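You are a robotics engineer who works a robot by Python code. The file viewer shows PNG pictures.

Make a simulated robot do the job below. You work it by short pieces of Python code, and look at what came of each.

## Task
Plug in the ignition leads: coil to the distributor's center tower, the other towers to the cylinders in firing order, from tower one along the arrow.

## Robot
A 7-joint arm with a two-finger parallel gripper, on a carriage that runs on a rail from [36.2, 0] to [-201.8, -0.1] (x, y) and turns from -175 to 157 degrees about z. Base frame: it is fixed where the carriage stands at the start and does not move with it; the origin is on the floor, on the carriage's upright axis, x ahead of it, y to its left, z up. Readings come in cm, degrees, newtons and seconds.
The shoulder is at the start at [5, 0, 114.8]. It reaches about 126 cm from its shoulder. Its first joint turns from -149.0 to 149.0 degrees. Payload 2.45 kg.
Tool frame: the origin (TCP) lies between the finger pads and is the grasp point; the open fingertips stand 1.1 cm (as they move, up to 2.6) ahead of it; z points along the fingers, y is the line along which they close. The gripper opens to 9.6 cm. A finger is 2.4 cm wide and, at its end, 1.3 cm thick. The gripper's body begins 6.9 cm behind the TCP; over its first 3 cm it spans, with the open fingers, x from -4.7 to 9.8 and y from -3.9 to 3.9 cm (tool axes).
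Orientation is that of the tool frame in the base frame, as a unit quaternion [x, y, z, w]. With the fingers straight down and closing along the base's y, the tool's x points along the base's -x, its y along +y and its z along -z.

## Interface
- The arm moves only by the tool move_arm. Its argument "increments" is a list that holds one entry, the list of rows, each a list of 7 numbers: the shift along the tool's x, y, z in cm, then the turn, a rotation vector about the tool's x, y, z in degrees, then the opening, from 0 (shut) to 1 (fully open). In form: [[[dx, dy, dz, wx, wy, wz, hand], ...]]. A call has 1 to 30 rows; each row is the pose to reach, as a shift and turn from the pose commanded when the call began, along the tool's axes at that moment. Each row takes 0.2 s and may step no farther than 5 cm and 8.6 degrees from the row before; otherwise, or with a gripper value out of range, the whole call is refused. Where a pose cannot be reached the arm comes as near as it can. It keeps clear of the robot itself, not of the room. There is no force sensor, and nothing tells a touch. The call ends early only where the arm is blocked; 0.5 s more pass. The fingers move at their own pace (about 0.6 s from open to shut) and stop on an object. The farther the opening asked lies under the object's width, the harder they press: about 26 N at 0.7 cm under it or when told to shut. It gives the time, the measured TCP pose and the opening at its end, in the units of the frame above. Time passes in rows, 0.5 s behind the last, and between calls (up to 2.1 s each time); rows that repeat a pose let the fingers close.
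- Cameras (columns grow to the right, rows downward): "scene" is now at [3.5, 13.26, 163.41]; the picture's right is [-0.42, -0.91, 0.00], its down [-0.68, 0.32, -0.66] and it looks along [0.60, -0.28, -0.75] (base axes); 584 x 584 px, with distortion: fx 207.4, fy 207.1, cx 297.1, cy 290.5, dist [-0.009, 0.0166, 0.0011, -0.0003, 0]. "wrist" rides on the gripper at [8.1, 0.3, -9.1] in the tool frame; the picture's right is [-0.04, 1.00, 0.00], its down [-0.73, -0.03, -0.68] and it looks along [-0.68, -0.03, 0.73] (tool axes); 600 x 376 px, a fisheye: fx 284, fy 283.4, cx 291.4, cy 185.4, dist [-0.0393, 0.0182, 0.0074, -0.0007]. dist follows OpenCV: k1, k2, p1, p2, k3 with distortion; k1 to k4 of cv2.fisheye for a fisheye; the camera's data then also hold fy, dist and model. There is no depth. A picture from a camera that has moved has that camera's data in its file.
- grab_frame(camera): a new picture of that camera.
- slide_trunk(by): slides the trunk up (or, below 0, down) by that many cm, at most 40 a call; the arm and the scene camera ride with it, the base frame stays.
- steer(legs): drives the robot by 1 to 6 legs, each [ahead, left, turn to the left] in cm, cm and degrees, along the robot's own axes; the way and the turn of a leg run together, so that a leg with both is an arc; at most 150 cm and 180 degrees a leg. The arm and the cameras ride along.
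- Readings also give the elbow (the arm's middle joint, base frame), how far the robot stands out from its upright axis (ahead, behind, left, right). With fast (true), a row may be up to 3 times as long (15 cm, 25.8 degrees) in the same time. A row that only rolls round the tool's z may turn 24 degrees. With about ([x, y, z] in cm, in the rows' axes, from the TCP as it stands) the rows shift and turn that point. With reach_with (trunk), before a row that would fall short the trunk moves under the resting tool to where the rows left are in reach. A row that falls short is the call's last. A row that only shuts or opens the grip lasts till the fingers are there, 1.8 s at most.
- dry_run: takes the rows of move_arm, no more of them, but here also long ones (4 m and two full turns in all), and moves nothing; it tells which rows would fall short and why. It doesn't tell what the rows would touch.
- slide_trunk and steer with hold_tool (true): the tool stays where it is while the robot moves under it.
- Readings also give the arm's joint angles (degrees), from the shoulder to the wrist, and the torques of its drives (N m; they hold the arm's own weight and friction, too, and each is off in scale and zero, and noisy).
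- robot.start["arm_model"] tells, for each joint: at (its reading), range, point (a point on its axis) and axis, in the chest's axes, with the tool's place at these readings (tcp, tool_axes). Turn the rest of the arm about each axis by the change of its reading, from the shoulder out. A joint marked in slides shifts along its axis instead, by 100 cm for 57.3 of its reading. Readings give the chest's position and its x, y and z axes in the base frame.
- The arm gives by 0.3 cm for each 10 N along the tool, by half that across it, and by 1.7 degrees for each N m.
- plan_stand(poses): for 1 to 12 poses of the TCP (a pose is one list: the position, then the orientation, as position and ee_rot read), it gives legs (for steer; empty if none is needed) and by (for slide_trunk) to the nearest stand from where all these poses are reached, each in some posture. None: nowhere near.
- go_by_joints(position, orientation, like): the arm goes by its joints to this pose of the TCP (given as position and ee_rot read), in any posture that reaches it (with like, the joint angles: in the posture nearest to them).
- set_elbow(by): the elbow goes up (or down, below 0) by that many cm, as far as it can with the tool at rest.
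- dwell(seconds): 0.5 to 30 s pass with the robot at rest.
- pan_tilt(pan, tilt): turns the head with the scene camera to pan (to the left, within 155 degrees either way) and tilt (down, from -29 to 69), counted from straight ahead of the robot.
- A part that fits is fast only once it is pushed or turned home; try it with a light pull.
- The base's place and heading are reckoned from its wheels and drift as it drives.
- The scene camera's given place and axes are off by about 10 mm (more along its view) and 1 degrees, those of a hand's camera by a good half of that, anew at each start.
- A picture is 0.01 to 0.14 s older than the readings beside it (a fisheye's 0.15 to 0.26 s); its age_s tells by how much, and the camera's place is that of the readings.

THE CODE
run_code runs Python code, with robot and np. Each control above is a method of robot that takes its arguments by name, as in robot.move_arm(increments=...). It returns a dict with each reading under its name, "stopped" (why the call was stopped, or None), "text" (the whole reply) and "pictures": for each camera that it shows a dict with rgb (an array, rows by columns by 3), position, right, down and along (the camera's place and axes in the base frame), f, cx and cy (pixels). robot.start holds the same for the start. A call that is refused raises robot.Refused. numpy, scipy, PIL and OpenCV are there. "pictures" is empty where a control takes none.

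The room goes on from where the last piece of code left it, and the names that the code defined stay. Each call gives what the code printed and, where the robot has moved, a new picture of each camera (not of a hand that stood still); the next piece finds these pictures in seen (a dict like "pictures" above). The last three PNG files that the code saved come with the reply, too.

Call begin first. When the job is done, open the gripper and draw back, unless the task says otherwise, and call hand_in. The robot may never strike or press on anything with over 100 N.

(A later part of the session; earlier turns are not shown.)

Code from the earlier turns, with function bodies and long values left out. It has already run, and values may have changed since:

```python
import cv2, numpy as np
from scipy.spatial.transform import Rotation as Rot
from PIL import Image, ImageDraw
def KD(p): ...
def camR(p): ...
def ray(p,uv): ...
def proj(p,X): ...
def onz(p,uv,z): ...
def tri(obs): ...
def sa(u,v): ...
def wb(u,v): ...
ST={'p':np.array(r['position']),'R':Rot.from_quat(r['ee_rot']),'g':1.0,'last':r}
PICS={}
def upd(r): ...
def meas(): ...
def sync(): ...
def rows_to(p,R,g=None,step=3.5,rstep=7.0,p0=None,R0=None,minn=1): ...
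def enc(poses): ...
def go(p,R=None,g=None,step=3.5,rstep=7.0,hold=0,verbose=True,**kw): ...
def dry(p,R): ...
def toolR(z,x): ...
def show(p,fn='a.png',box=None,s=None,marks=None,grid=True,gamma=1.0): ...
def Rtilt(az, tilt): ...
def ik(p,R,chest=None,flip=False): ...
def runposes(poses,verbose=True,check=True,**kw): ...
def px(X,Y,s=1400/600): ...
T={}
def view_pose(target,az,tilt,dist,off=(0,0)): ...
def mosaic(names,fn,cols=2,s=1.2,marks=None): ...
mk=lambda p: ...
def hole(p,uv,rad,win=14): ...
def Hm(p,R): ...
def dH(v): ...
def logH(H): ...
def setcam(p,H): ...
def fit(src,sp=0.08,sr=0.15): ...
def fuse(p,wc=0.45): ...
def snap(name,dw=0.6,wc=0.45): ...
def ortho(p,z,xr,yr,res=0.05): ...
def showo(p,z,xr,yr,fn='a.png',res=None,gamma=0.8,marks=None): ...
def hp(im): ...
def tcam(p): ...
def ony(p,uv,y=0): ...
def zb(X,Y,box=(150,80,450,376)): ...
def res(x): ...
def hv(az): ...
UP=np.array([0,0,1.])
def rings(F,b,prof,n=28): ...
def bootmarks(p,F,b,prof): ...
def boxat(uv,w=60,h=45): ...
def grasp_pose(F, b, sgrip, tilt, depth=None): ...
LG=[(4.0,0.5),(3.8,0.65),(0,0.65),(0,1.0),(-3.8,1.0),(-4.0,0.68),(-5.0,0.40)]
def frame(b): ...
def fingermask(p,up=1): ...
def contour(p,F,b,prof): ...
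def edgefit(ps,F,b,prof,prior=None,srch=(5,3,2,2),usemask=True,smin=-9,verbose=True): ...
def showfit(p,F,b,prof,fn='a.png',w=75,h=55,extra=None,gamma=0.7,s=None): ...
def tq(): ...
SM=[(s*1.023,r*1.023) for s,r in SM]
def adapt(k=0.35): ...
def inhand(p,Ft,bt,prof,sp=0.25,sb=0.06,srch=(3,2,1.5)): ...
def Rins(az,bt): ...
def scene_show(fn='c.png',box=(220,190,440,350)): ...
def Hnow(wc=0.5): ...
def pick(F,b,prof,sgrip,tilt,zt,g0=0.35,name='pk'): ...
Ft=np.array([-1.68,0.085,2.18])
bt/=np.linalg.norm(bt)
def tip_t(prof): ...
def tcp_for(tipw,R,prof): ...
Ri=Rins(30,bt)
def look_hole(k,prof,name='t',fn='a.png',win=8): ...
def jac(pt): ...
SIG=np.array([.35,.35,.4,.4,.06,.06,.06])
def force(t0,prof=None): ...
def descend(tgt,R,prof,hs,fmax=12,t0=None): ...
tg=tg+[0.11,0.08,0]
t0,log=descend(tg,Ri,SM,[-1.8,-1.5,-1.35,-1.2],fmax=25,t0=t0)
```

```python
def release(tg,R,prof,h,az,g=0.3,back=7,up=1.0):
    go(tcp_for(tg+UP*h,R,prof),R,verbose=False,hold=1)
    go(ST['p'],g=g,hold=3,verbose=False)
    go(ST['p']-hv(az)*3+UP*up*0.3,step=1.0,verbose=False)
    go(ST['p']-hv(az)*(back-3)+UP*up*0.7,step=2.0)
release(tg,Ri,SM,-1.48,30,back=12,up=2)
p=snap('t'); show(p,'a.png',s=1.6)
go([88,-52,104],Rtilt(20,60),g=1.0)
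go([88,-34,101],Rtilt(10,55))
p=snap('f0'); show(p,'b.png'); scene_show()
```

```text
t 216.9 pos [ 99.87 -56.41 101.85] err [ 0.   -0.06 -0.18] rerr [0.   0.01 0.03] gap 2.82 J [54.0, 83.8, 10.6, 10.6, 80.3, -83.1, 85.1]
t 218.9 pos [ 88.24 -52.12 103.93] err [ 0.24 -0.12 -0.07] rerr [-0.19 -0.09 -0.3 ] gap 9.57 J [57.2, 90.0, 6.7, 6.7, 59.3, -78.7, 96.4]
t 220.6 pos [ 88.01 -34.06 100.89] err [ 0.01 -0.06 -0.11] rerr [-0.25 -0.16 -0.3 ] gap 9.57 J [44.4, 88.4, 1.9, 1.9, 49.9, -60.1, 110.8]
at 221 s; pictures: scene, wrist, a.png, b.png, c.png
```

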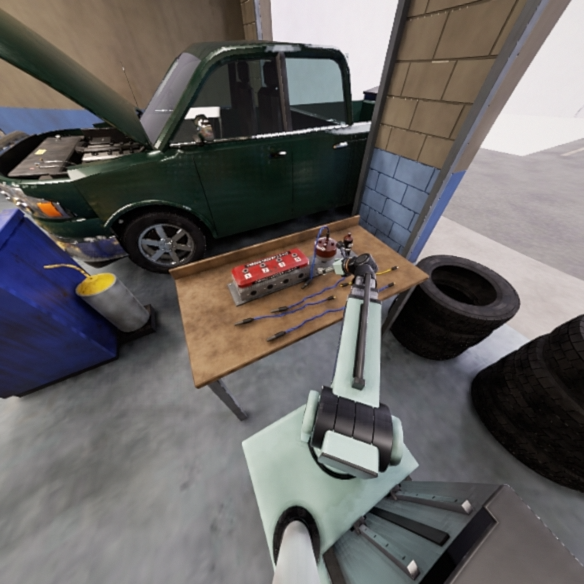

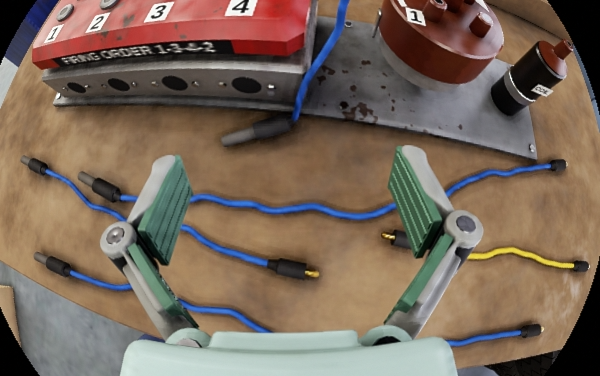

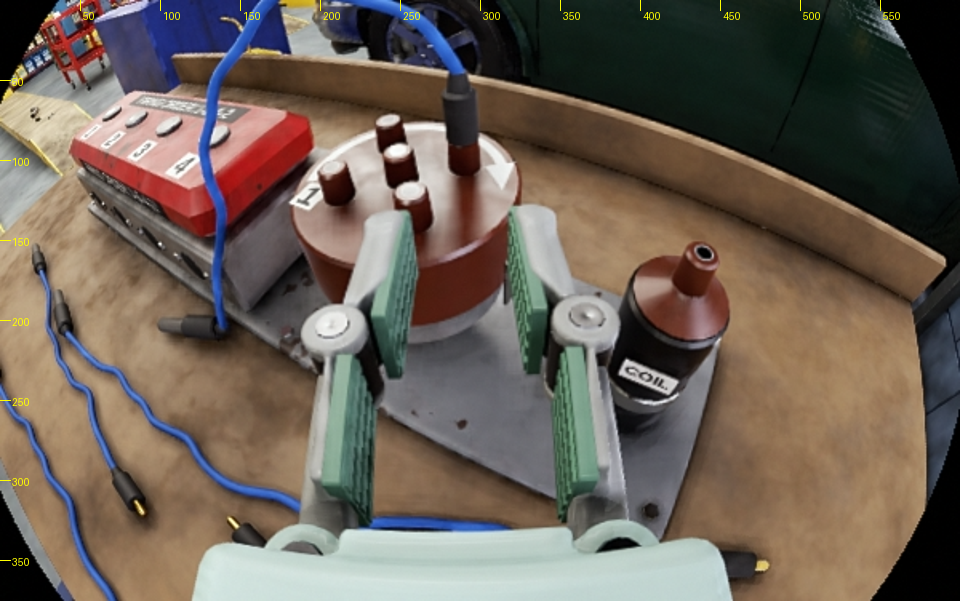

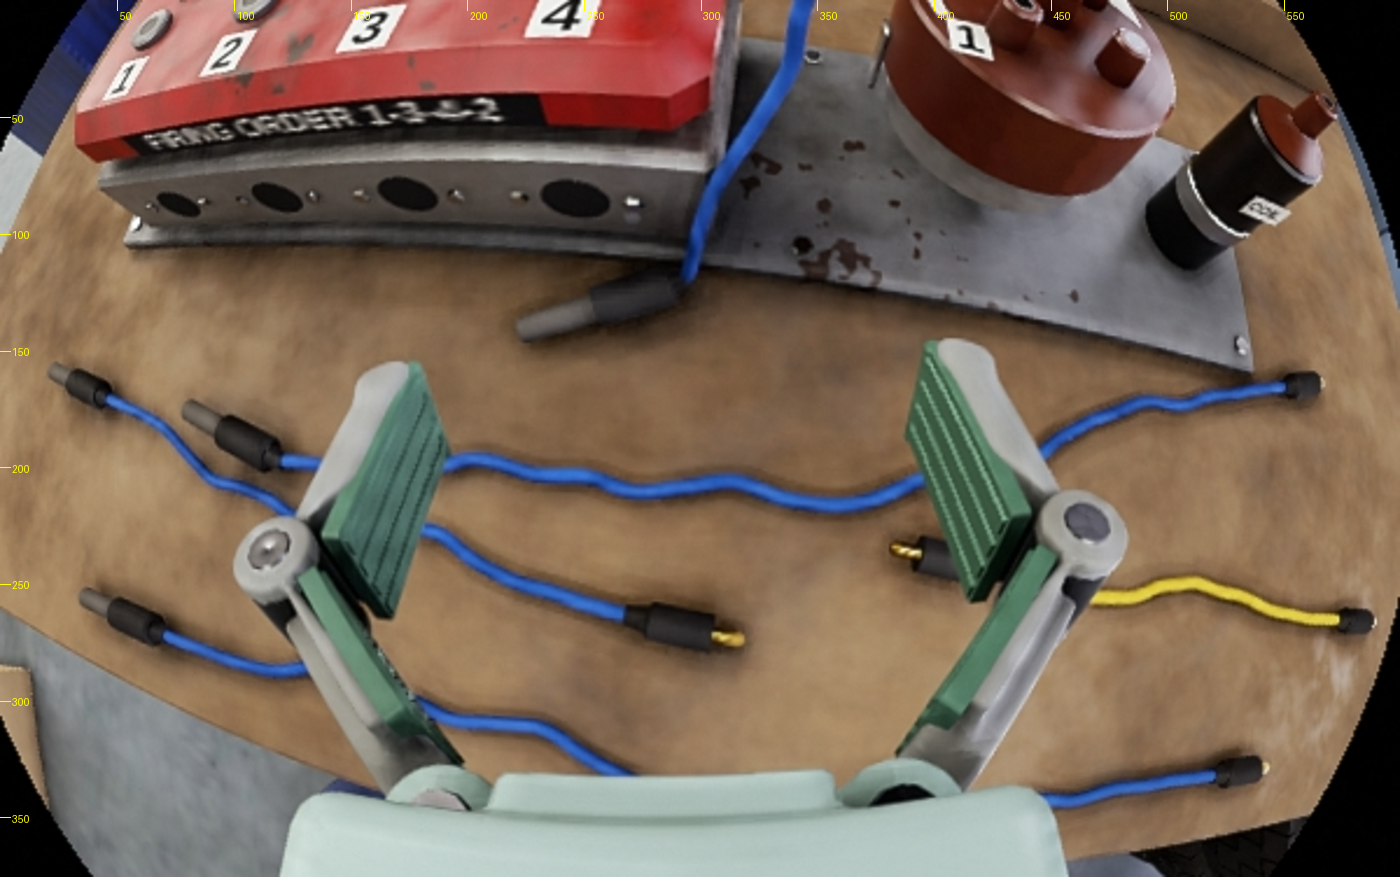

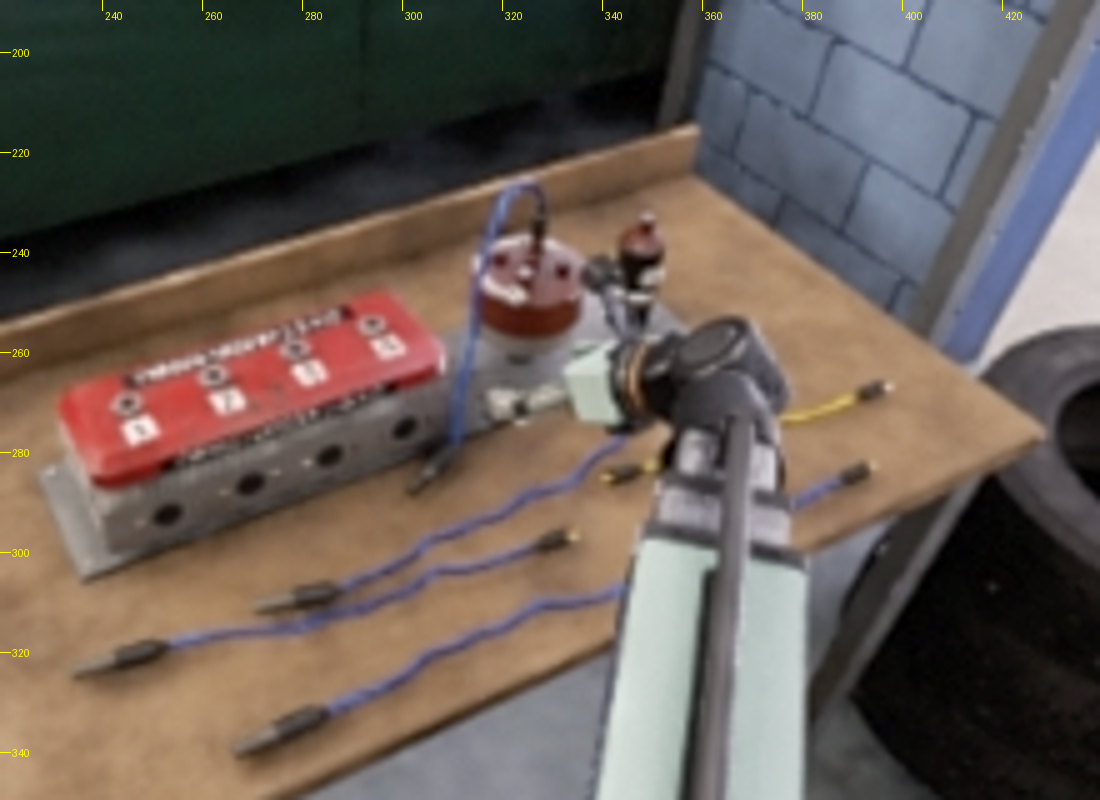

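```python
LG=[(s*1.0,r*1.0) for s,r in LG]
go([90,-22,97],Rtilt(10,45)-0 if False else Rtilt(20,40))
p=snap('f1'); show(p,'a.png')
```

```text
t 222.7 pos [ 90.02 -22.05  96.88] err [ 0.02 -0.05 -0.12] rerr [-0.34 -0.06 -0.52] gap 9.57 J [31.0, 88.6, 1.6, 1.6, 33.1, -64.6, 121.2]
at 223 s; pictures: scene, wrist, a.png
```

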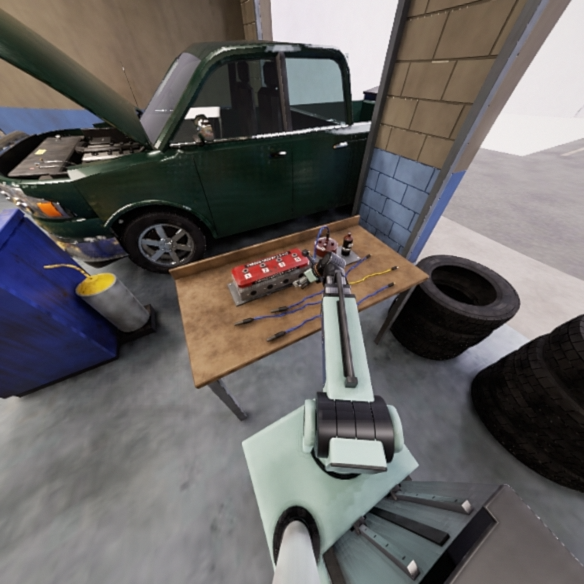

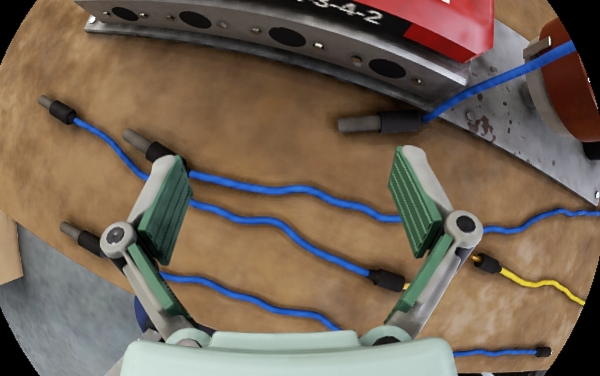

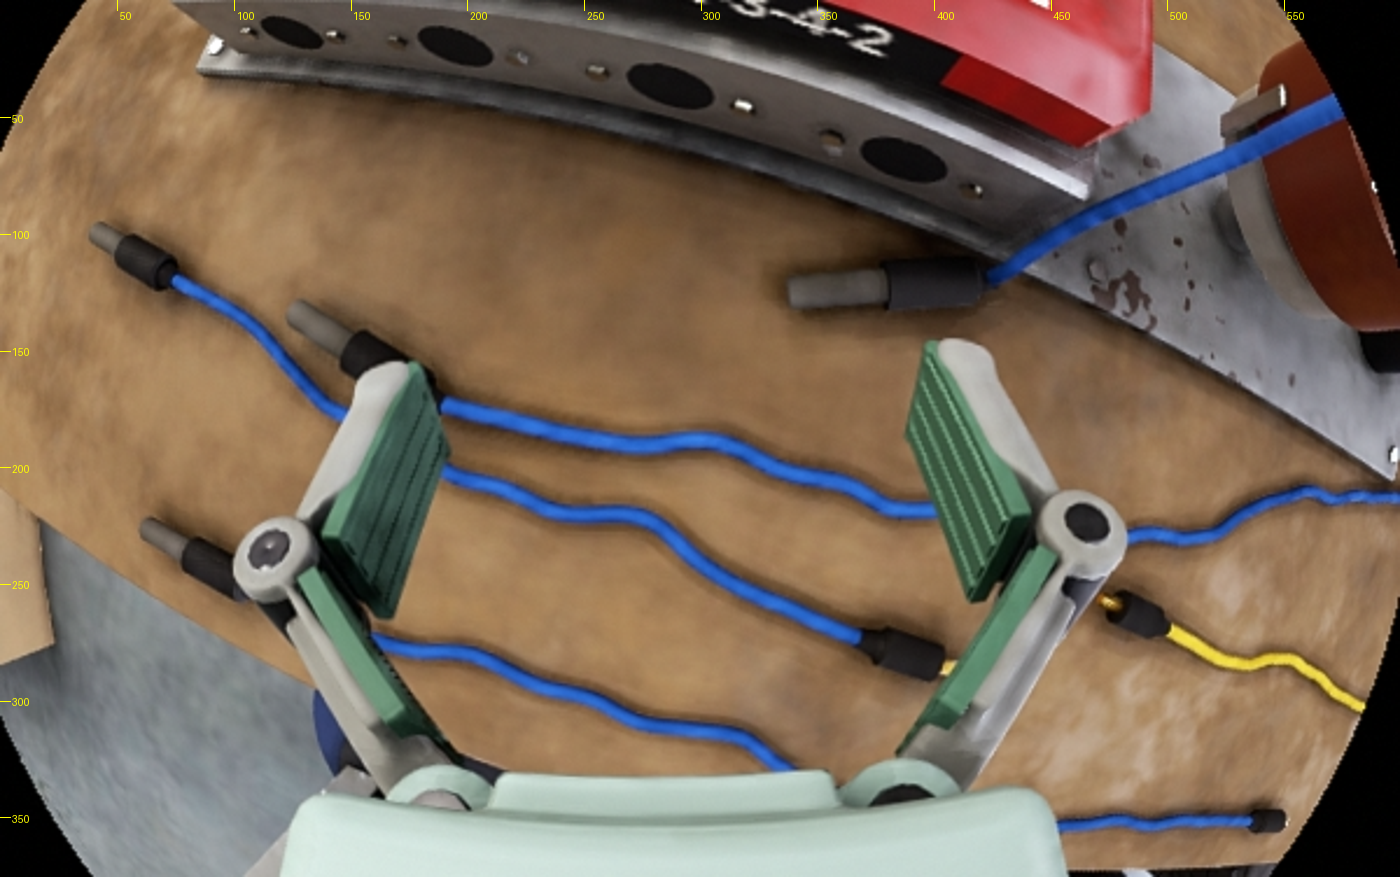

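```python
tip,e1=tri([(PICS['f0'],px(518,329)),(PICS['f1'],px(790,292))]); neck,e2=tri([(PICS['f0'],px(688,281)),(PICS['f1'],px(990,279))]); print(tip,neck,e1,e2,np.linalg.norm(tip-neck))
b=(tip-neck)/np.linalg.norm(tip-neck); F=tip-4*b
F,b=edgefit([PICS['f0'],PICS['f1']],F,b,LG); print('az',np.degrees(np.arctan2(b[1],b[0])),'el',np.degrees(np.arcsin(b[2])))
showfit(PICS['f1'],F,b,LG,'a.png',s=6)
for n in ['f0','f1']: edgefit([PICS[n]],F,b,LG)
Fc=np.array([89.45,-7.9,83.05]); bc=hv(98)
for n in ['d3','e2','d2']: f,bb=edgefit([PICS[n]],Fc,bc,LG,prior=lambda f,b:b[2]/0.01)
f,bb=edgefit([PICS['d3']],Fc,bc,LG,prior=lambda f,b:np.r_[b[2]/0.01,(f[2]-83.05)/0.02])
showfit(PICS['d3'],f,bb,LG,'b.png',s=8,h=35)
```

```text
[ 95.96 -24.59  83.31] [ 99.38 -32.53  83.51] [array([ 0.1, -0.3]), array([-0.2,  0.3])] [array([ 0.3, -0.8]), array([-0.5,  0.7])] 8.649389549239906
fit F [ 97.6  -28.29  83.12] b [-0.383, 0.911, -0.155] medres px 0.38 n 190
az 112.81816780849091 el -8.931446527983697
fit F [ 97.13 -28.54  84.19] b [-0.353, 0.916, -0.188] medres px 0.28 n 90
fit F [ 97.23 -28.07  84.78] b [-0.285, 0.822, -0.493] medres px 0.24 n 100
Traceback (most recent call last):
  File "code42", line 8, in <module>
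    for n in ['d3','e2','d2']: f,bb=edgefit([PICS[n]],Fc,bc,LG,prior=lambda f,b:b[2]/0.01)
                                    ~~~~~~~^^^^^^^^^^^^^^^^^^^^^^^^^^^^^^^^^^^^^^^^^^^^^^^
  File "code19", line 40, in edgefit
    fm=fingermask(p); q=np.clip(np.round(uv-N*1.0).astype(int),0,[599,375]); ok&=fm[q[:,1],q[:,0]]==0
  File "code19", line 7, in fingermask
    m=np.zeros((376*up,600*up),np.uint8); q=tcam(p); g=p['gap']; zt=np.interp(g,[0,3.5,6,9.6],[2.65,2.65,2.3,1.1])
                                                       ~^^^^^^^
KeyError: 'gap'
at 223 s; pictures: a.png
```

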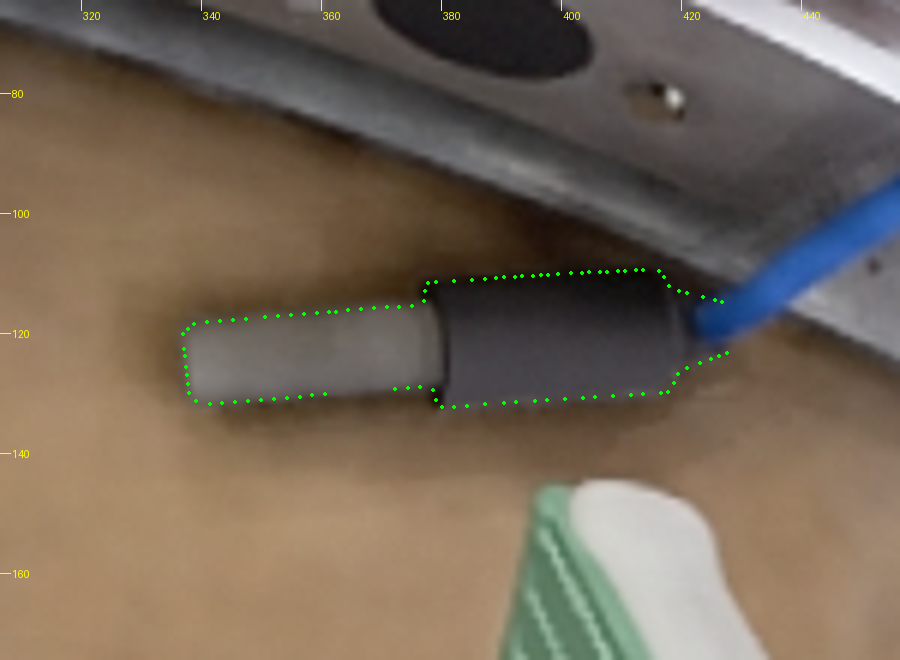

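```python
for n in PICS: PICS[n].setdefault('gap',9.6)
for n in ['d3','e2','d2']: f,bb=edgefit([PICS[n]],Fc,bc,LG,prior=lambda f,b:b[2]/0.01)
def roll(deg,g=None):
    n=int(np.ceil(abs(deg)/20)); return runposes([(ST['p'],ST['R']*Rot.from_rotvec([0,0,np.radians(deg*i/n)]),ST['g'] if g is None else g) for i in range(1,n+1)])
go([85,-24,100],Rtilt(20,0),g=0.37)
roll(-250); print(ST['R'].apply([1,0,0]))
go([94,-26,94],Rtilt(-90,0))
go([96.75,-26.3,88.5],Rtilt(-90,0))
p=snap('f2'); F,b=edgefit([PICS['f0'],PICS['f1'],p],F,b,LG); showfit(p,F,b,LG,'a.png',s=6,h=70)
```

```text
fit F [89.44 -7.79 82.94] b [-0.171, 0.985, -0.0] medres px 0.25 n 92
fit F [89.72 -8.05 83.45] b [-0.164, 0.987, -0.001] medres px 0.36 n 90
fit F [89.55 -7.67 83.01] b [-0.183, 0.983, -0.0] medres px 0.24 n 84
t 225.0 pos [ 85.1  -24.13  99.94] err [ 0.1  -0.13 -0.06] rerr [-0.19 -0.27 -0.3 ] gap 3.49 J [24.6, 96.8, 3.3, 3.3, -0.1, -96.4, 135.5]
t 228.2 pos [ 85.1  -24.06  99.9 ] err [ 0.1  -0.06 -0.1 ] rerr [-0.   -0.16 -0.16] gap 3.49 J [24.6, 96.7, 3.4, 3.4, 0.0, -96.6, -114.5]
[ 0. -1. -0.]
t 229.6 pos [ 94.16 -25.95  93.83] err [ 0.16  0.05 -0.17] rerr [ 0.   -0.16 -0.16] gap 3.49 J [23.0, 90.7, 5.9, 5.9, 0.0, -90.6, -112.8]
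t 230.6 pos [ 96.9  -26.39  88.43] err [ 0.15 -0.09 -0.07] rerr [ 0.   -0.16 -0.16] gap 3.49 J [22.4, 86.1, 6.6, 6.6, 0.0, -85.9, -112.2]
fit F [ 97.56 -28.3   83.35] b [-0.384, 0.915, -0.126] medres px 0.4 n 364
at 231 s; pictures: scene, wrist, a.png
```

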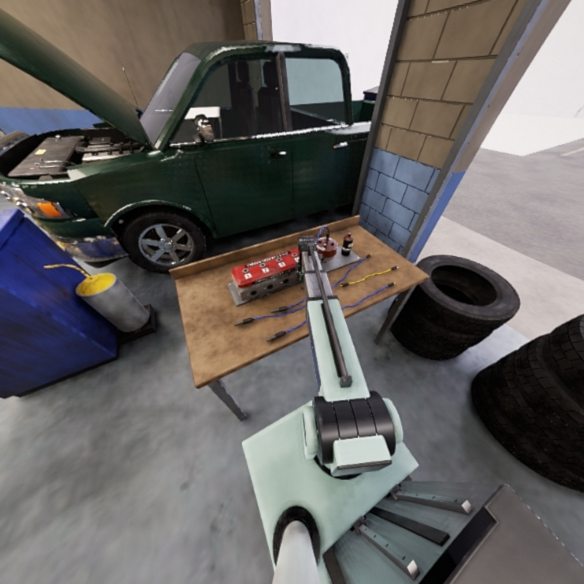

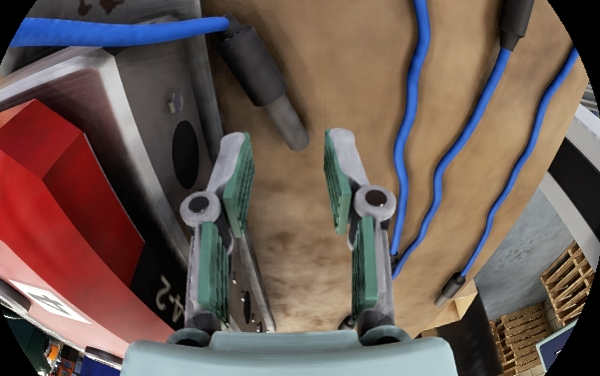

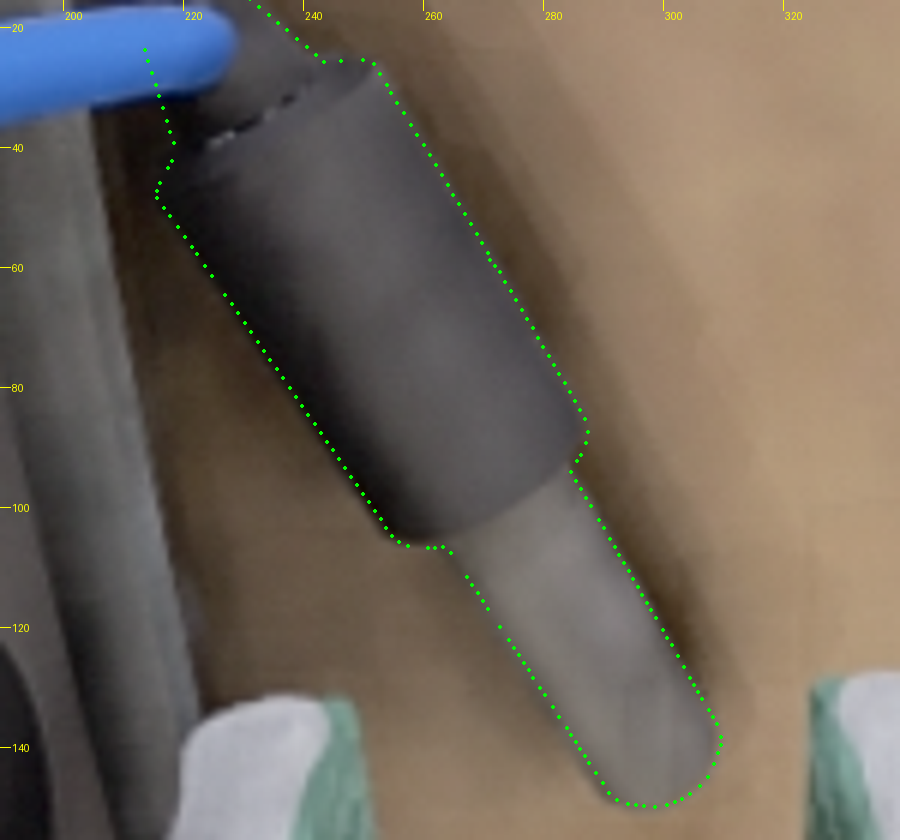

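```python
ST['p']=ST['p']+[0.11,-0.06,-0.1]; ST['R']=Rot.from_rotvec(np.radians([-0.1,-0.15,-0.25]))*ST['R']
c=F+b*2.2; print(c)
go([c[0],c[1],84.85],Rtilt(-90,0),step=1.0,hold=1); print(tq())
go(ST['p'],g=0.0,hold=3)
go([93.3,-27.3,85.0],step=1.0); p=snap('t'); show(p,'a.png',s=1.6)
go([93.3,-27.3,84.85]); go(ST['p'],g=0.38,hold=3); go([93.3,-30,91],step=2)
p=snap('f3'); show(p,'b.png')
```

```text
[ 96.71 -26.29  83.07]
t 232.4 pos [ 96.77 -26.29  85.  ] err [ 0.06 -0.    0.15] rerr [ 0.   -0.16 -0.16] gap 3.49 J [22.3, 83.2, 6.7, 6.7, 0.0, -83.1, -112.2]
[-0.9  23.48 -4.5  -3.44  0.26  0.14 -0.1 ]
t 233.8 pos [ 96.78 -26.3   84.98] err [ 0.07 -0.01  0.13] rerr [ 0.08 -0.08  0.32] gap 1.33 J [22.4, 83.2, 6.7, 6.7, 0.0, -83.0, -112.7]
t 235.3 pos [ 93.26 -27.36  84.86] err [-0.04 -0.06 -0.14] rerr [ 0.08 -0.08  0.32] gap 1.33 J [24.3, 83.0, 5.9, 5.9, 0.0, -82.8, -114.6]
t 236.3 pos [ 93.35 -27.44  84.91] err [ 0.05 -0.14  0.06] rerr [ 0.08 -0.08  0.32] gap 1.33 J [24.3, 82.9, 5.9, 5.9, 0.0, -82.8, -114.7]
t 237.7 pos [ 93.34 -27.44  84.91] err [ 0.04 -0.14  0.06] rerr [ 0.08 -0.08  0.32] gap 3.65 J [24.3, 82.9, 5.9, 5.9, 0.0, -82.8, -114.7]
t 239.2 pos [ 93.3  -30.13  91.17] err [ 0.   -0.13  0.17] rerr [ 0.08 -0.08  0.32] gap 3.65 J [26.4, 88.3, 6.1, 6.1, 0.0, -88.2, -116.8]
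at 240 s; pictures: scene, wrist, a.png, b.png
```

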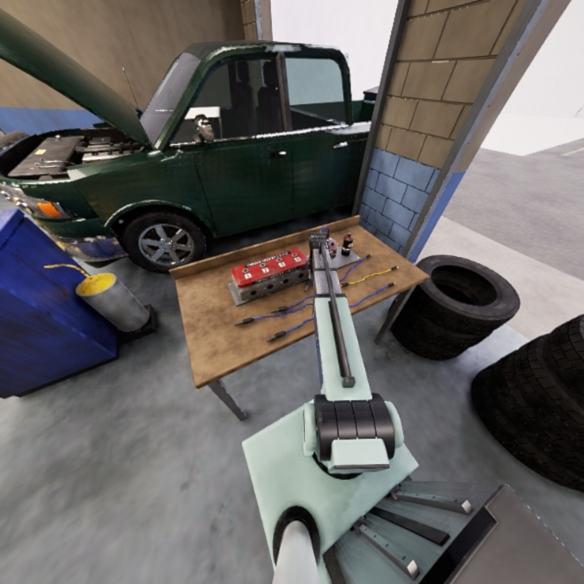

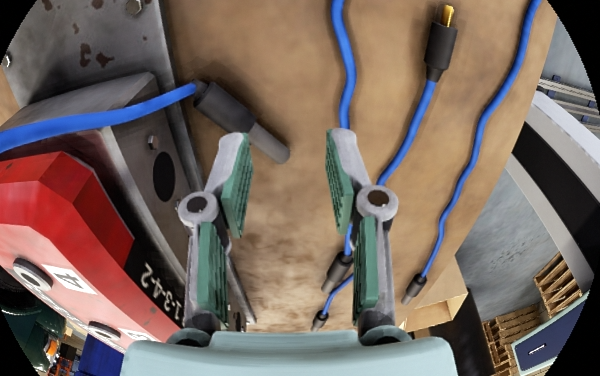

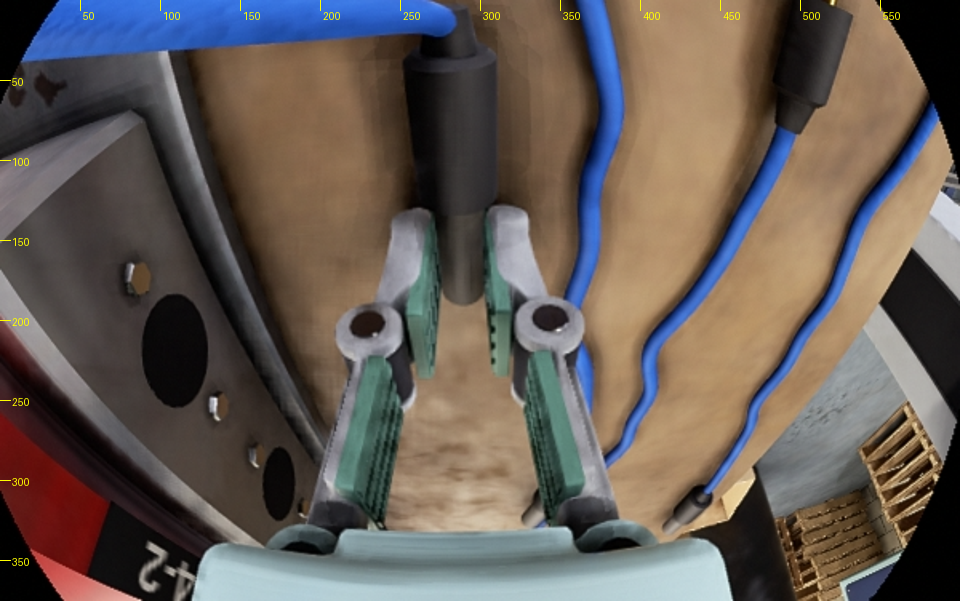

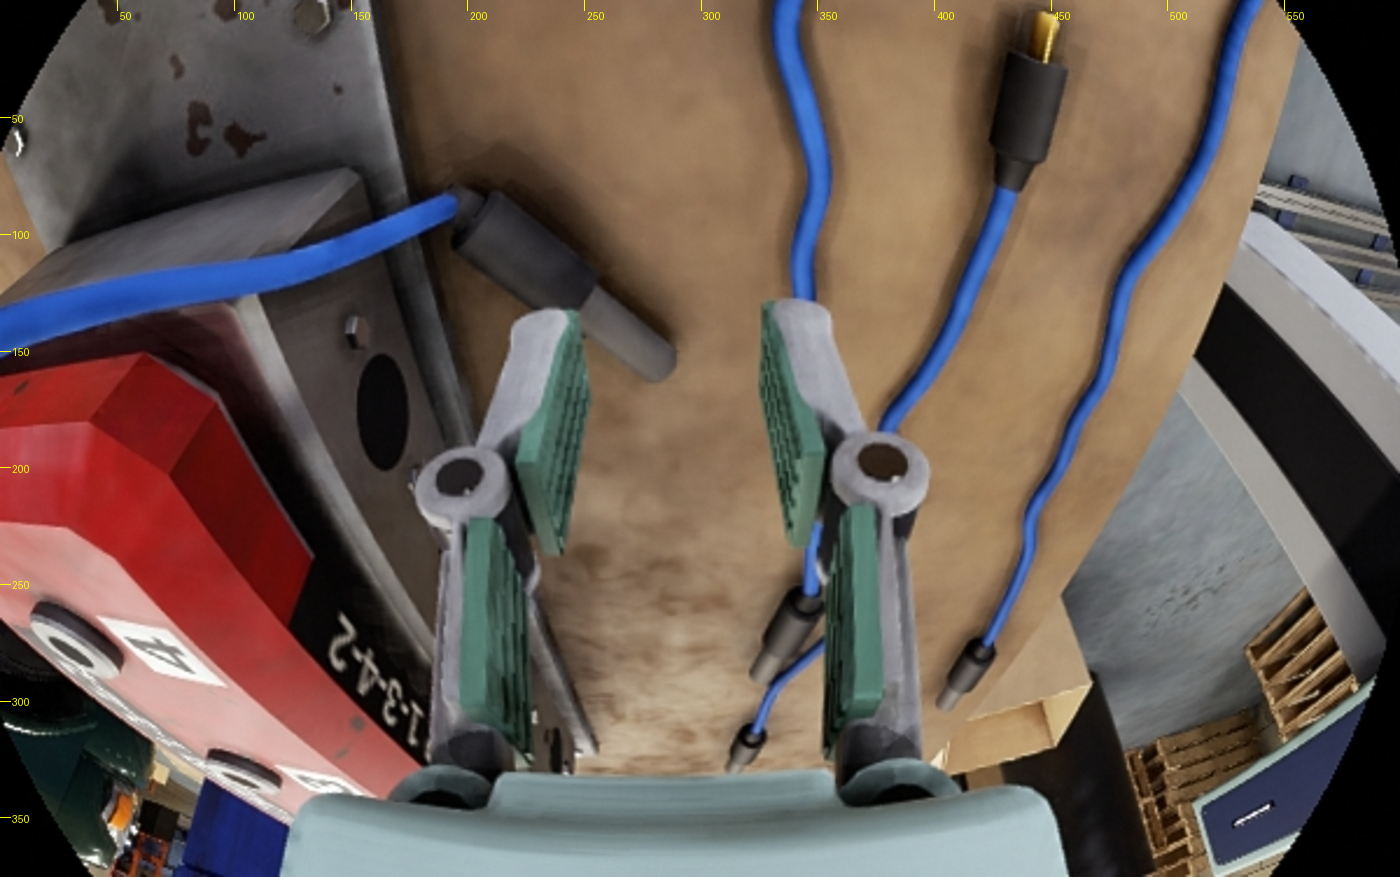

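```python
go([88,-27,93],Rtilt(-70,10))
p=snap('f4'); show(p,'a.png')
def boxpts(x,y,z,st=0.6):
    g=[np.linspace(a,b,max(2,int(abs(b-a)/st)+1)) for a,b in (x,y,z)]
    P=np.array(np.meshgrid(*g)).reshape(3,-1).T
    e=np.zeros(len(P),bool)
    for i,(a,b) in enumerate((x,y,z)): e|=np.isclose(P[:,i],a)|np.isclose(P[:,i],b)
    return P[e]
def hand_parts(gap):
    zt=np.interp(gap,[0,3.5,6,9.6],[2.62,2.62,2.3,1.1]); g=gap/2
    parts={'tip':np.vstack([boxpts((-1.2,1.2),(s*g,s*(g+1.3)),(zt,zt-4.4),.4) for s in(-1,1)]),
    'knuckle':np.vstack([boxpts((-1.3,1.3),(s*(g+.3),s*(g+2.05)),(zt-4.0,zt-5.8),.4) for s in(-1,1)]+[boxpts((-1.3,1.3),(s*1.5,s*max(3.3,g+1.5)),(zt-5.8,-6.9),.5) for s in(-1,1)]),
    'body':boxpts((-4.7,3.0),(-3.9,3.9),(-6.9,-13.5)),'cam':boxpts((3,9.9),(-2.4,2.6),(-6.9,-12.5))}
    t=np.linspace(0,2*np.pi,24,endpoint=False)
    parts['wrist']=np.array([[r*np.cos(a),r*np.sin(a),z] for a in t for z,r in [(-14,4),(-16,4.5),(-18,5.5),(-20,6),(-22,6),(-24,6),(-27,4)]])
    return parts
def sdbox(P,lo,hi):
    c=(np.array(lo)+hi)/2;h=(np.array(hi)-lo)/2;q=np.abs(P-c)-h
    return np.linalg.norm(np.maximum(q,0),axis=1)+np.minimum(q.max(1),0)
def sdcyl(P,c,r,z0,z1):
    q=np.c_[np.hypot(P[:,0]-c[0],P[:,1]-c[1])-r,np.abs(P[:,2]-(z0+z1)/2)-(z1-z0)/2]
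    return np.linalg.norm(np.maximum(q,0),axis=1)+np.minimum(q.max(1),0)
PLUGGED={'T4'}
def env(P,skip=()):
    d={'table':sdbox(P,[71.3,-95,78],[135,35,82]),'plate':sdbox(P,[100.8,-69.5,82],[118,8,83]),'engine':sdbox(P,[102.2,-33.4,82],[116.4,7,95]),
       'dist':sdcyl(P,T['TC'],6.65,86,96),'coil':sdcyl(P,T['CO'],2.75,82,95.5)}
    for k in T:
        big=k in('C1','C2','C3','C4')
        d[k]=sdcyl(P,T[k],1.55 if big else 0.9,90,T[k][2])
        if k in PLUGGED and k not in skip: d[k+'boot']=sdcyl(P,T[k],1.0 if big else 0.9,T[k][2],T[k][2]+(5 if big else 4.1))
    return d
def clear(p,R,gap,skip=(),lim=1.5):
    out=[]
    for n,P in hand_parts(gap).items():
        for k,d in env(R.apply(P)+p,skip).items():
            if d.min()<lim: out.append((round(float(d.min()),2),n,k))
    return sorted(out)
```

```text
t 241.1 pos [ 87.98 -27.05  93.05] err [-0.02 -0.05  0.05] rerr [-0.16  0.18  0.08] gap 3.65 J [23.5, 89.6, 3.6, 3.6, -7.5, -82.8, -133.2]
at 242 s; pictures: scene, wrist, a.png
```

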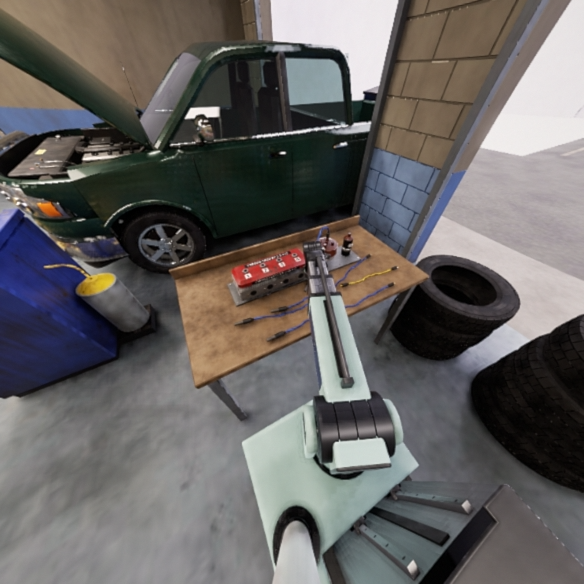

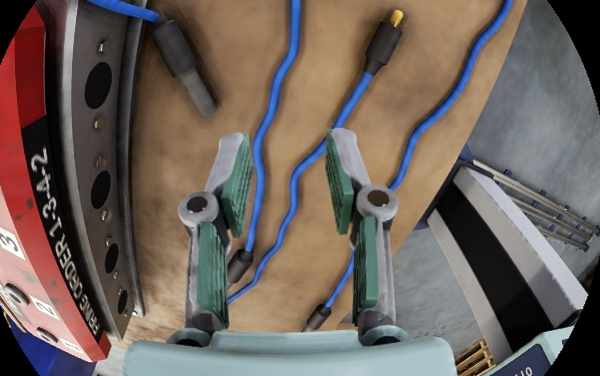

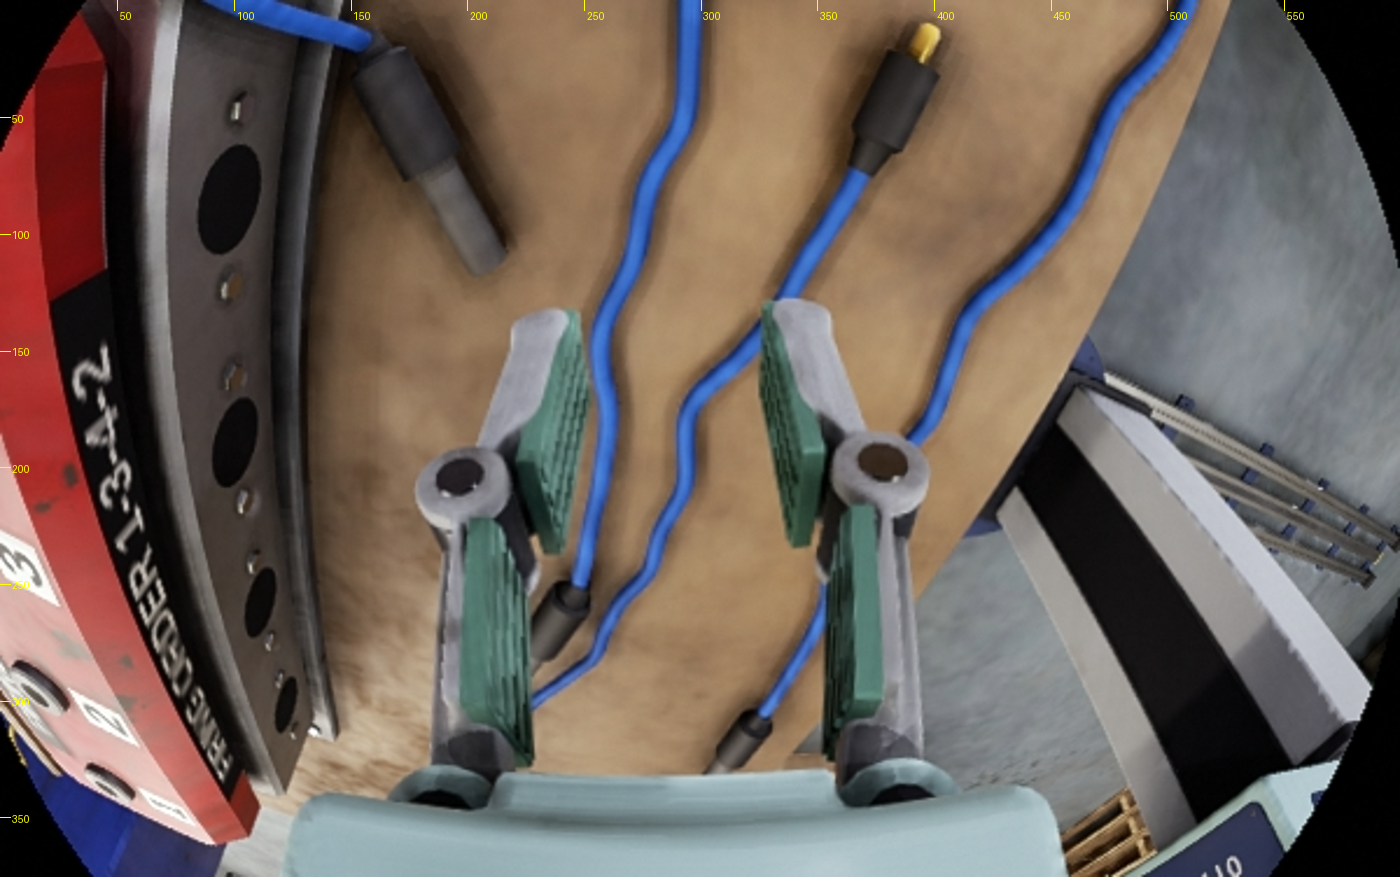

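```python
def fit2(obs,prof,fn='a.png',**kw):
    tip,e1=tri([(PICS[n],px(*t)) for n,t,k in obs]); neck,e2=tri([(PICS[n],px(*k)) for n,t,k in obs]); print(tip,neck,e1,e2,np.linalg.norm(tip-neck))
    b=(tip-neck)/np.linalg.norm(tip-neck); F=(tip+neck)/2-b*(prof[0][0]+prof[-1][0])/2
    F,b=edgefit([PICS[n] for n,_,_ in obs],F,b,prof,**kw); print('az',np.degrees(np.arctan2(b[1],b[0])),'el',np.degrees(np.arcsin(b[2])))
    Is=[showfit(PICS[n],F,b,prof,None,s=4.5,h=65) for n,_,_ in obs]; M=Image.new('RGB',(sum(i.size[0] for i in Is),Is[0].size[1]))
    for i,I in enumerate(Is): M.paste(I,(i*Is[0].size[0],0))
    M.save(fn); return F,b
F,b=fit2([('f3',(662,364),(455,200)),('f4',(490,262),(368,40))],LG)
baz=np.degrees(np.arctan2(b[1],b[0]))
for daz in [0,-15,-30]:
  for tl in [0,10,15,20,25,30]:
    R=Rtilt(baz+180+daz,tl); c=F-2.4*b; gp=c-R.apply([0,0,1.6]); print(daz,tl,'beta',round(np.degrees(np.arctan2(*R.inv().apply(b)[[0,2]]))),clear(gp,R,3.6),ik(gp,R))
```

```text
[ 93.8  -25.34  82.58] [ 99.07 -32.02  83.58] [array([ 0.1, -0. ]), array([-0.1,  0. ])] [array([-0.7,  0.4]), array([ 0.7, -0.1])] 8.568486613023987
fit F [ 96.16 -28.38  83.17] b [-0.623, 0.774, -0.113] medres px 0.31 n 337
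az 128.8688029094376 el -6.51238573017409
0 0 beta -83 [(-0.39, 'cam', 'engine'), (-0.38, 'body', 'engine'), (-0.03, 'tip', 'plate'), (0.44, 'tip', 'table'), (0.73, 'knuckle', 'engine'), (1.37, 'tip', 'engine')] (array([  25. ,   83.5,    7.4,    7.4,   -0. ,  -83.5, -153.8]), True)
0 10 beta -93 [(-0.58, 'cam', 'engine'), (-0.13, 'tip', 'plate'), (0.24, 'tip', 'table'), (0.57, 'body', 'engine'), (1.06, 'knuckle', 'engine'), (1.27, 'tip', 'engine')] (array([  23.4,   82.9,    6.4,    6.4,   -4.8,  -74.1, -151.4]), True)
0 15 beta -98 [(-0.48, 'cam', 'engine'), (-0.17, 'tip', 'plate'), (0.16, 'tip', 'table'), (1.06, 'body', 'engine'), (1.23, 'tip', 'engine'), (1.24, 'knuckle', 'engine')] (array([  22.6,   82.4,    5.9,    5.9,   -7.6,  -69.3, -149.6]), True)
0 20 beta -103 [(-0.6, 'cam', 'engine'), (-0.09, 'tip', 'plate'), (0.09, 'tip', 'table'), (1.2, 'tip', 'engine'), (1.42, 'knuckle', 'engine')] (array([  21.8,   81.6,    5.5,    5.5,  -10.7,  -64.4, -147.5]), True)
0 25 beta -108 [(0.01, 'cam', 'engine'), (0.02, 'tip', 'table'), (0.04, 'tip', 'plate'), (1.18, 'tip', 'engine')] (array([  21. ,   80.7,    5. ,    5. ,  -14.3,  -59.5, -144.9]), True)
0 30 beta -113 [(-0.03, 'tip', 'table'), (0.02, 'tip', 'plate'), (0.53, 'cam', 'engine'), (1.16, 'tip', 'engine')] (array([  20.1,   79.6,    4.6,    4.6,  -18.4,  -54.7, -141.7]), True)
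-15 0 beta -83 [(-0.24, 'body', 'engine'), (-0.18, 'tip', 'plate'), (0.44, 'tip', 'table'), (0.49, 'cam', 'engine'), (0.49, 'knuckle', 'engine'), (1.22, 'tip', 'engine')] (array([  25. ,   83.5,    7.4,    7.4,   -0. ,  -83.5, -138.8]), True)
-15 10 beta -93 [(-0.25, 'tip', 'plate'), (0.24, 'tip', 'table'), (0.37, 'body', 'engine'), (0.49, 'cam', 'engine'), (0.71, 'knuckle', 'engine'), (1.15, 'tip', 'engine')] (array([  22.7,   83. ,    6.6,    6.6,   -7.1,  -75.8, -135.3]), True)
-15 15 beta -98 [(-0.22, 'tip', 'plate'), (0.16, 'tip', 'table'), (0.47, 'cam', 'engine'), (0.69, 'body', 'engine'), (0.82, 'knuckle', 'engine'), (1.13, 'tip', 'engine')] (array([  21.6,   82.5,    6.2,    6.2,  -11. ,  -72. , -133. ]), True)
-15 20 beta -103 [(-0.11, 'tip', 'plate'), (0.09, 'tip', 'table'), (0.48, 'cam', 'engine'), (0.94, 'knuckle', 'engine'), (1.01, 'body', 'engine'), (1.11, 'tip', 'engine')] (array([  20.4,   81.8,    5.8,    5.8,  -15.3,  -68.3, -130.2]), True)
-15 25 beta -108 [(-0.13, 'tip', 'plate'), (0.02, 'tip', 'table'), (0.48, 'cam', 'engine'), (1.05, 'knuckle', 'engine'), (1.09, 'tip', 'engine'), (1.33, 'body', 'engine')] (array([  19.2,   80.9,    5.5,    5.5,  -20. ,  -64.7, -127. ]), True)
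-15 30 beta -113 [(-0.07, 'tip', 'plate'), (-0.03, 'tip', 'table'), (0.93, 'cam', 'engine'), (1.08, 'tip', 'engine'), (1.17, 'knuckle', 'engine')] (array([  18. ,   79.9,    5.2,    5.2,  -25.1,  -61.3, -123.3]), True)
-30 0 beta -82 [(-0.11, 'tip', 'plate'), (0.22, 'body', 'engine'), (0.44, 'tip', 'table'), (0.53, 'knuckle', 'engine'), (1.29, 'tip', 'engine')] (array([  25. ,   83.5,    7.4,    7.4,    0. ,  -83.5, -123.8]), True)
-30 10 beta -92 [(-0.13, 'tip', 'plate'), (0.24, 'tip', 'table'), (0.46, 'body', 'engine'), (0.62, 'knuckle', 'engine'), (1.27, 'tip', 'engine')] (array([  22.2,   83.1,    6.8,    6.8,   -8.7,  -78. , -119.6]), True)
-30 15 beta -97 [(-0.14, 'tip', 'plate'), (0.16, 'tip', 'table'), (0.58, 'body', 'engine'), (0.66, 'knuckle', 'engine'), (1.26, 'tip', 'engine')] (array([  20.7,   82.6,    6.5,    6.5,  -13.4,  -75.4, -117. ]), True)
-30 20 beta -102 [(-0.09, 'tip', 'plate'), (0.09, 'tip', 'table'), (0.7, 'body', 'engine'), (0.7, 'knuckle', 'engine'), (1.25, 'tip', 'engine')] (array([  19.3,   82. ,    6.3,    6.3,  -18.4,  -73.1, -114.2]), True)
-30 25 beta -107 [(-0.09, 'tip', 'plate'), (0.02, 'tip', 'table'), (0.75, 'knuckle', 'engine'), (0.82, 'body', 'engine'), (1.24, 'tip', 'engine')] (array([  17.9,   81.2,    6.1,    6.1,  -23.5,  -71. , -111. ]), True)
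-30 30 beta -112 [(-0.07, 'tip', 'plate'), (-0.03, 'tip', 'table'), (0.79, 'knuckle', 'engine'), (0.94, 'body', 'engine'), (1.24, 'tip', 'engine')] (array([  16.5,   80.3,    5.9,    5.9,  -28.9,  -69.1, -107.5]), True)
at 242 s; pictures: a.png
```

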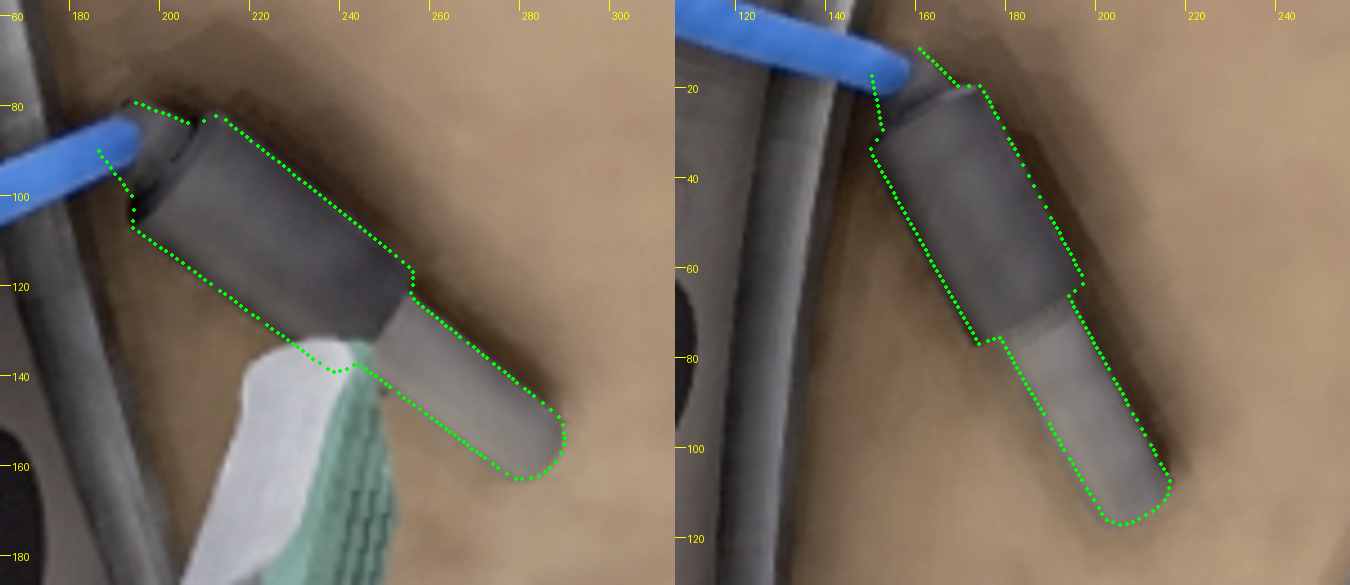

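```python
def search_grasp(F,b,prof,ss,dazs,tilts,rolls,rb=1.0,margin=0.35,top=8,ztab=82.12):
    baz=np.degrees(np.arctan2(b[1],b[0])); out=[]
    for s in ss:
     for daz in dazs:
      for tl in tilts:
       for ro in rolls:
        az=baz+180+daz; R=Rot.from_rotvec(hv(az)*np.radians(ro))*Rtilt(az,tl); bt_=R.inv().apply(b)
        k=abs(bt_[1]/bt_[0]); gap=2.4*k+2*rb*np.sqrt(1+k*k)+2*margin
        c=F+s*b; z=R.apply([0,0,1]); low=(R.apply(hand_parts(gap)['tip'])+c)[:,2].min()
        dep=max(1.0,(ztab-low)/-z[2]); gp=c-z*dep
        cl=[x for x in clear(gp,R,gap,lim=3) if x[1:]!=('tip','table')]
        m=min([x[0]+(0.5 if x[1]=='tip' else 0) for x in cl]+[3])
        if dep<=1.95 and ik(gp,R)[1]: out.append((round(m,2),s,daz,tl,ro,round(gap,2),round(dep,2),round(np.degrees(np.arctan2(bt_[0],bt_[2]))),cl[:3],gp,R))
    out.sort(key=lambda o:-o[0])
    for o in out[:top]: print(o[:9])
    return out
G=search_grasp(F,b,LG,[-1.4,-1.8],[-15,-25,-35],[-5,0,5],[-8,-4,0,4,8],top=14)
```

```text
(0.97, -1.4, -15, 5, 8, np.float64(3.45), np.float64(1.92), -90, [(0.47, 'tip', 'plate'), (1.77, 'knuckle', 'engine'), (1.84, 'tip', 'engine')])
(0.96, -1.4, -15, -5, 8, np.float64(3.46), np.float64(1.93), -80, [(0.46, 'tip', 'plate'), (1.2, 'body', 'engine'), (1.5, 'knuckle', 'engine')])
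(0.94, -1.4, -15, 5, 4, np.float64(3.43), np.float64(1.72), -89, [(0.44, 'tip', 'plate'), (1.26, 'body', 'engine'), (1.4, 'cam', 'engine')])
(0.93, -1.4, -15, 0, 4, np.float64(3.44), np.float64(1.62), -84, [(0.46, 'tip', 'plate'), (0.93, 'body', 'engine'), (1.34, 'cam', 'engine')])
(0.93, -1.4, -15, 0, 8, np.float64(3.45), np.float64(1.82), -85, [(0.43, 'tip', 'plate'), (1.53, 'body', 'engine'), (1.62, 'knuckle', 'engine')])
(0.81, -1.4, -25, 5, 8, np.float64(4.07), np.float64(1.9), -92, [(0.31, 'tip', 'plate'), (1.46, 'knuckle', 'engine'), (1.58, 'tip', 'engine')])
(0.75, -1.8, -15, 5, 8, np.float64(3.45), np.float64(1.88), -90, [(0.25, 'tip', 'plate'), (1.51, 'knuckle', 'engine'), (1.58, 'tip', 'engine')])
(0.74, -1.4, -25, 5, 0, np.float64(4.02), np.float64(1.44), -88, [(0.24, 'tip', 'plate'), (0.83, 'body', 'engine'), (0.97, 'knuckle', 'engine')])
(0.72, -1.8, -25, 5, 8, np.float64(4.07), np.float64(1.85), -92, [(0.22, 'tip', 'plate'), (1.21, 'knuckle', 'engine'), (1.33, 'tip', 'engine')])
(0.7, -1.4, -25, -5, 4, np.float64(4.07), np.float64(1.67), -80, [(0.2, 'tip', 'plate'), (1.03, 'knuckle', 'engine'), (1.05, 'body', 'engine')])
(0.7, -1.8, -15, -5, 8, np.float64(3.46), np.float64(1.88), -80, [(0.2, 'tip', 'plate'), (0.94, 'body', 'engine'), (1.25, 'knuckle', 'engine')])
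(0.69, -1.4, -25, 0, 4, np.float64(4.05), np.float64(1.57), -85, [(0.19, 'tip', 'plate'), (1.11, 'knuckle', 'engine'), (1.24, 'body', 'engine')])
(0.69, -1.4, -25, 5, 4, np.float64(4.04), np.float64(1.67), -90, [(0.19, 'tip', 'plate'), (1.19, 'knuckle', 'engine'), (1.44, 'body', 'engine')])
(0.69, -1.8, -15, 5, 4, np.float64(3.43), np.float64(1.67), -89, [(0.19, 'tip', 'plate'), (1.01, 'body', 'engine'), (1.26, 'cam', 'engine')])
at 242 s; pictures: none, as the robot has not moved
```

```python
G=search_grasp(F,b,LG,[-1.5],[-15],[-3],[7]); gp,gR=G[0][9:]
z=gR.apply([0,0,1]); print([clear(gp-z*d,gR,3.55) for d in (2,5,9)])
go(gp-z*9-[1.5,0,0],gR,g=0.37); go(gp-z*4,gR,step=1.5); print(tq())
p=snap('f5'); F,b=edgefit([p,PICS['f3'],PICS['f4']],F,b,LG,srch=(3,2,2)); showfit(p,F,b,LG,'a.png',s=5,h=70)
```

```text
(0.89, -1.5, -15, -3, 7, np.float64(3.45), np.float64(1.82), -82, [(0.39, 'tip', 'plate'), (1.12, 'body', 'engine'), (1.43, 'knuckle', 'engine')])
[[(1.3, 'body', 'engine')], [], []]
t 243.2 pos [ 94.8  -30.6   94.16] err [ 0.18 -0.01  0.09] rerr [0.11 0.25 0.02] gap 3.51 J [28.6, 90.7, 6.4, 6.4, 7.3, -89.0, -142.7]
t 244.6 pos [ 96.64 -30.21  89.14] err [ 0.06 -0.11  0.03] rerr [0.11 0.25 0.02] gap 3.51 J [27.5, 86.6, 6.8, 6.8, 7.3, -84.8, -142.1]
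[-1.37 23.42 -3.56 -2.52  0.33  0.18  0.  ]
fit F [ 96.21 -28.41  83.16] b [-0.63, 0.77, -0.105] medres px 0.36 n 489
at 245 s; pictures: scene, wrist, a.png
```

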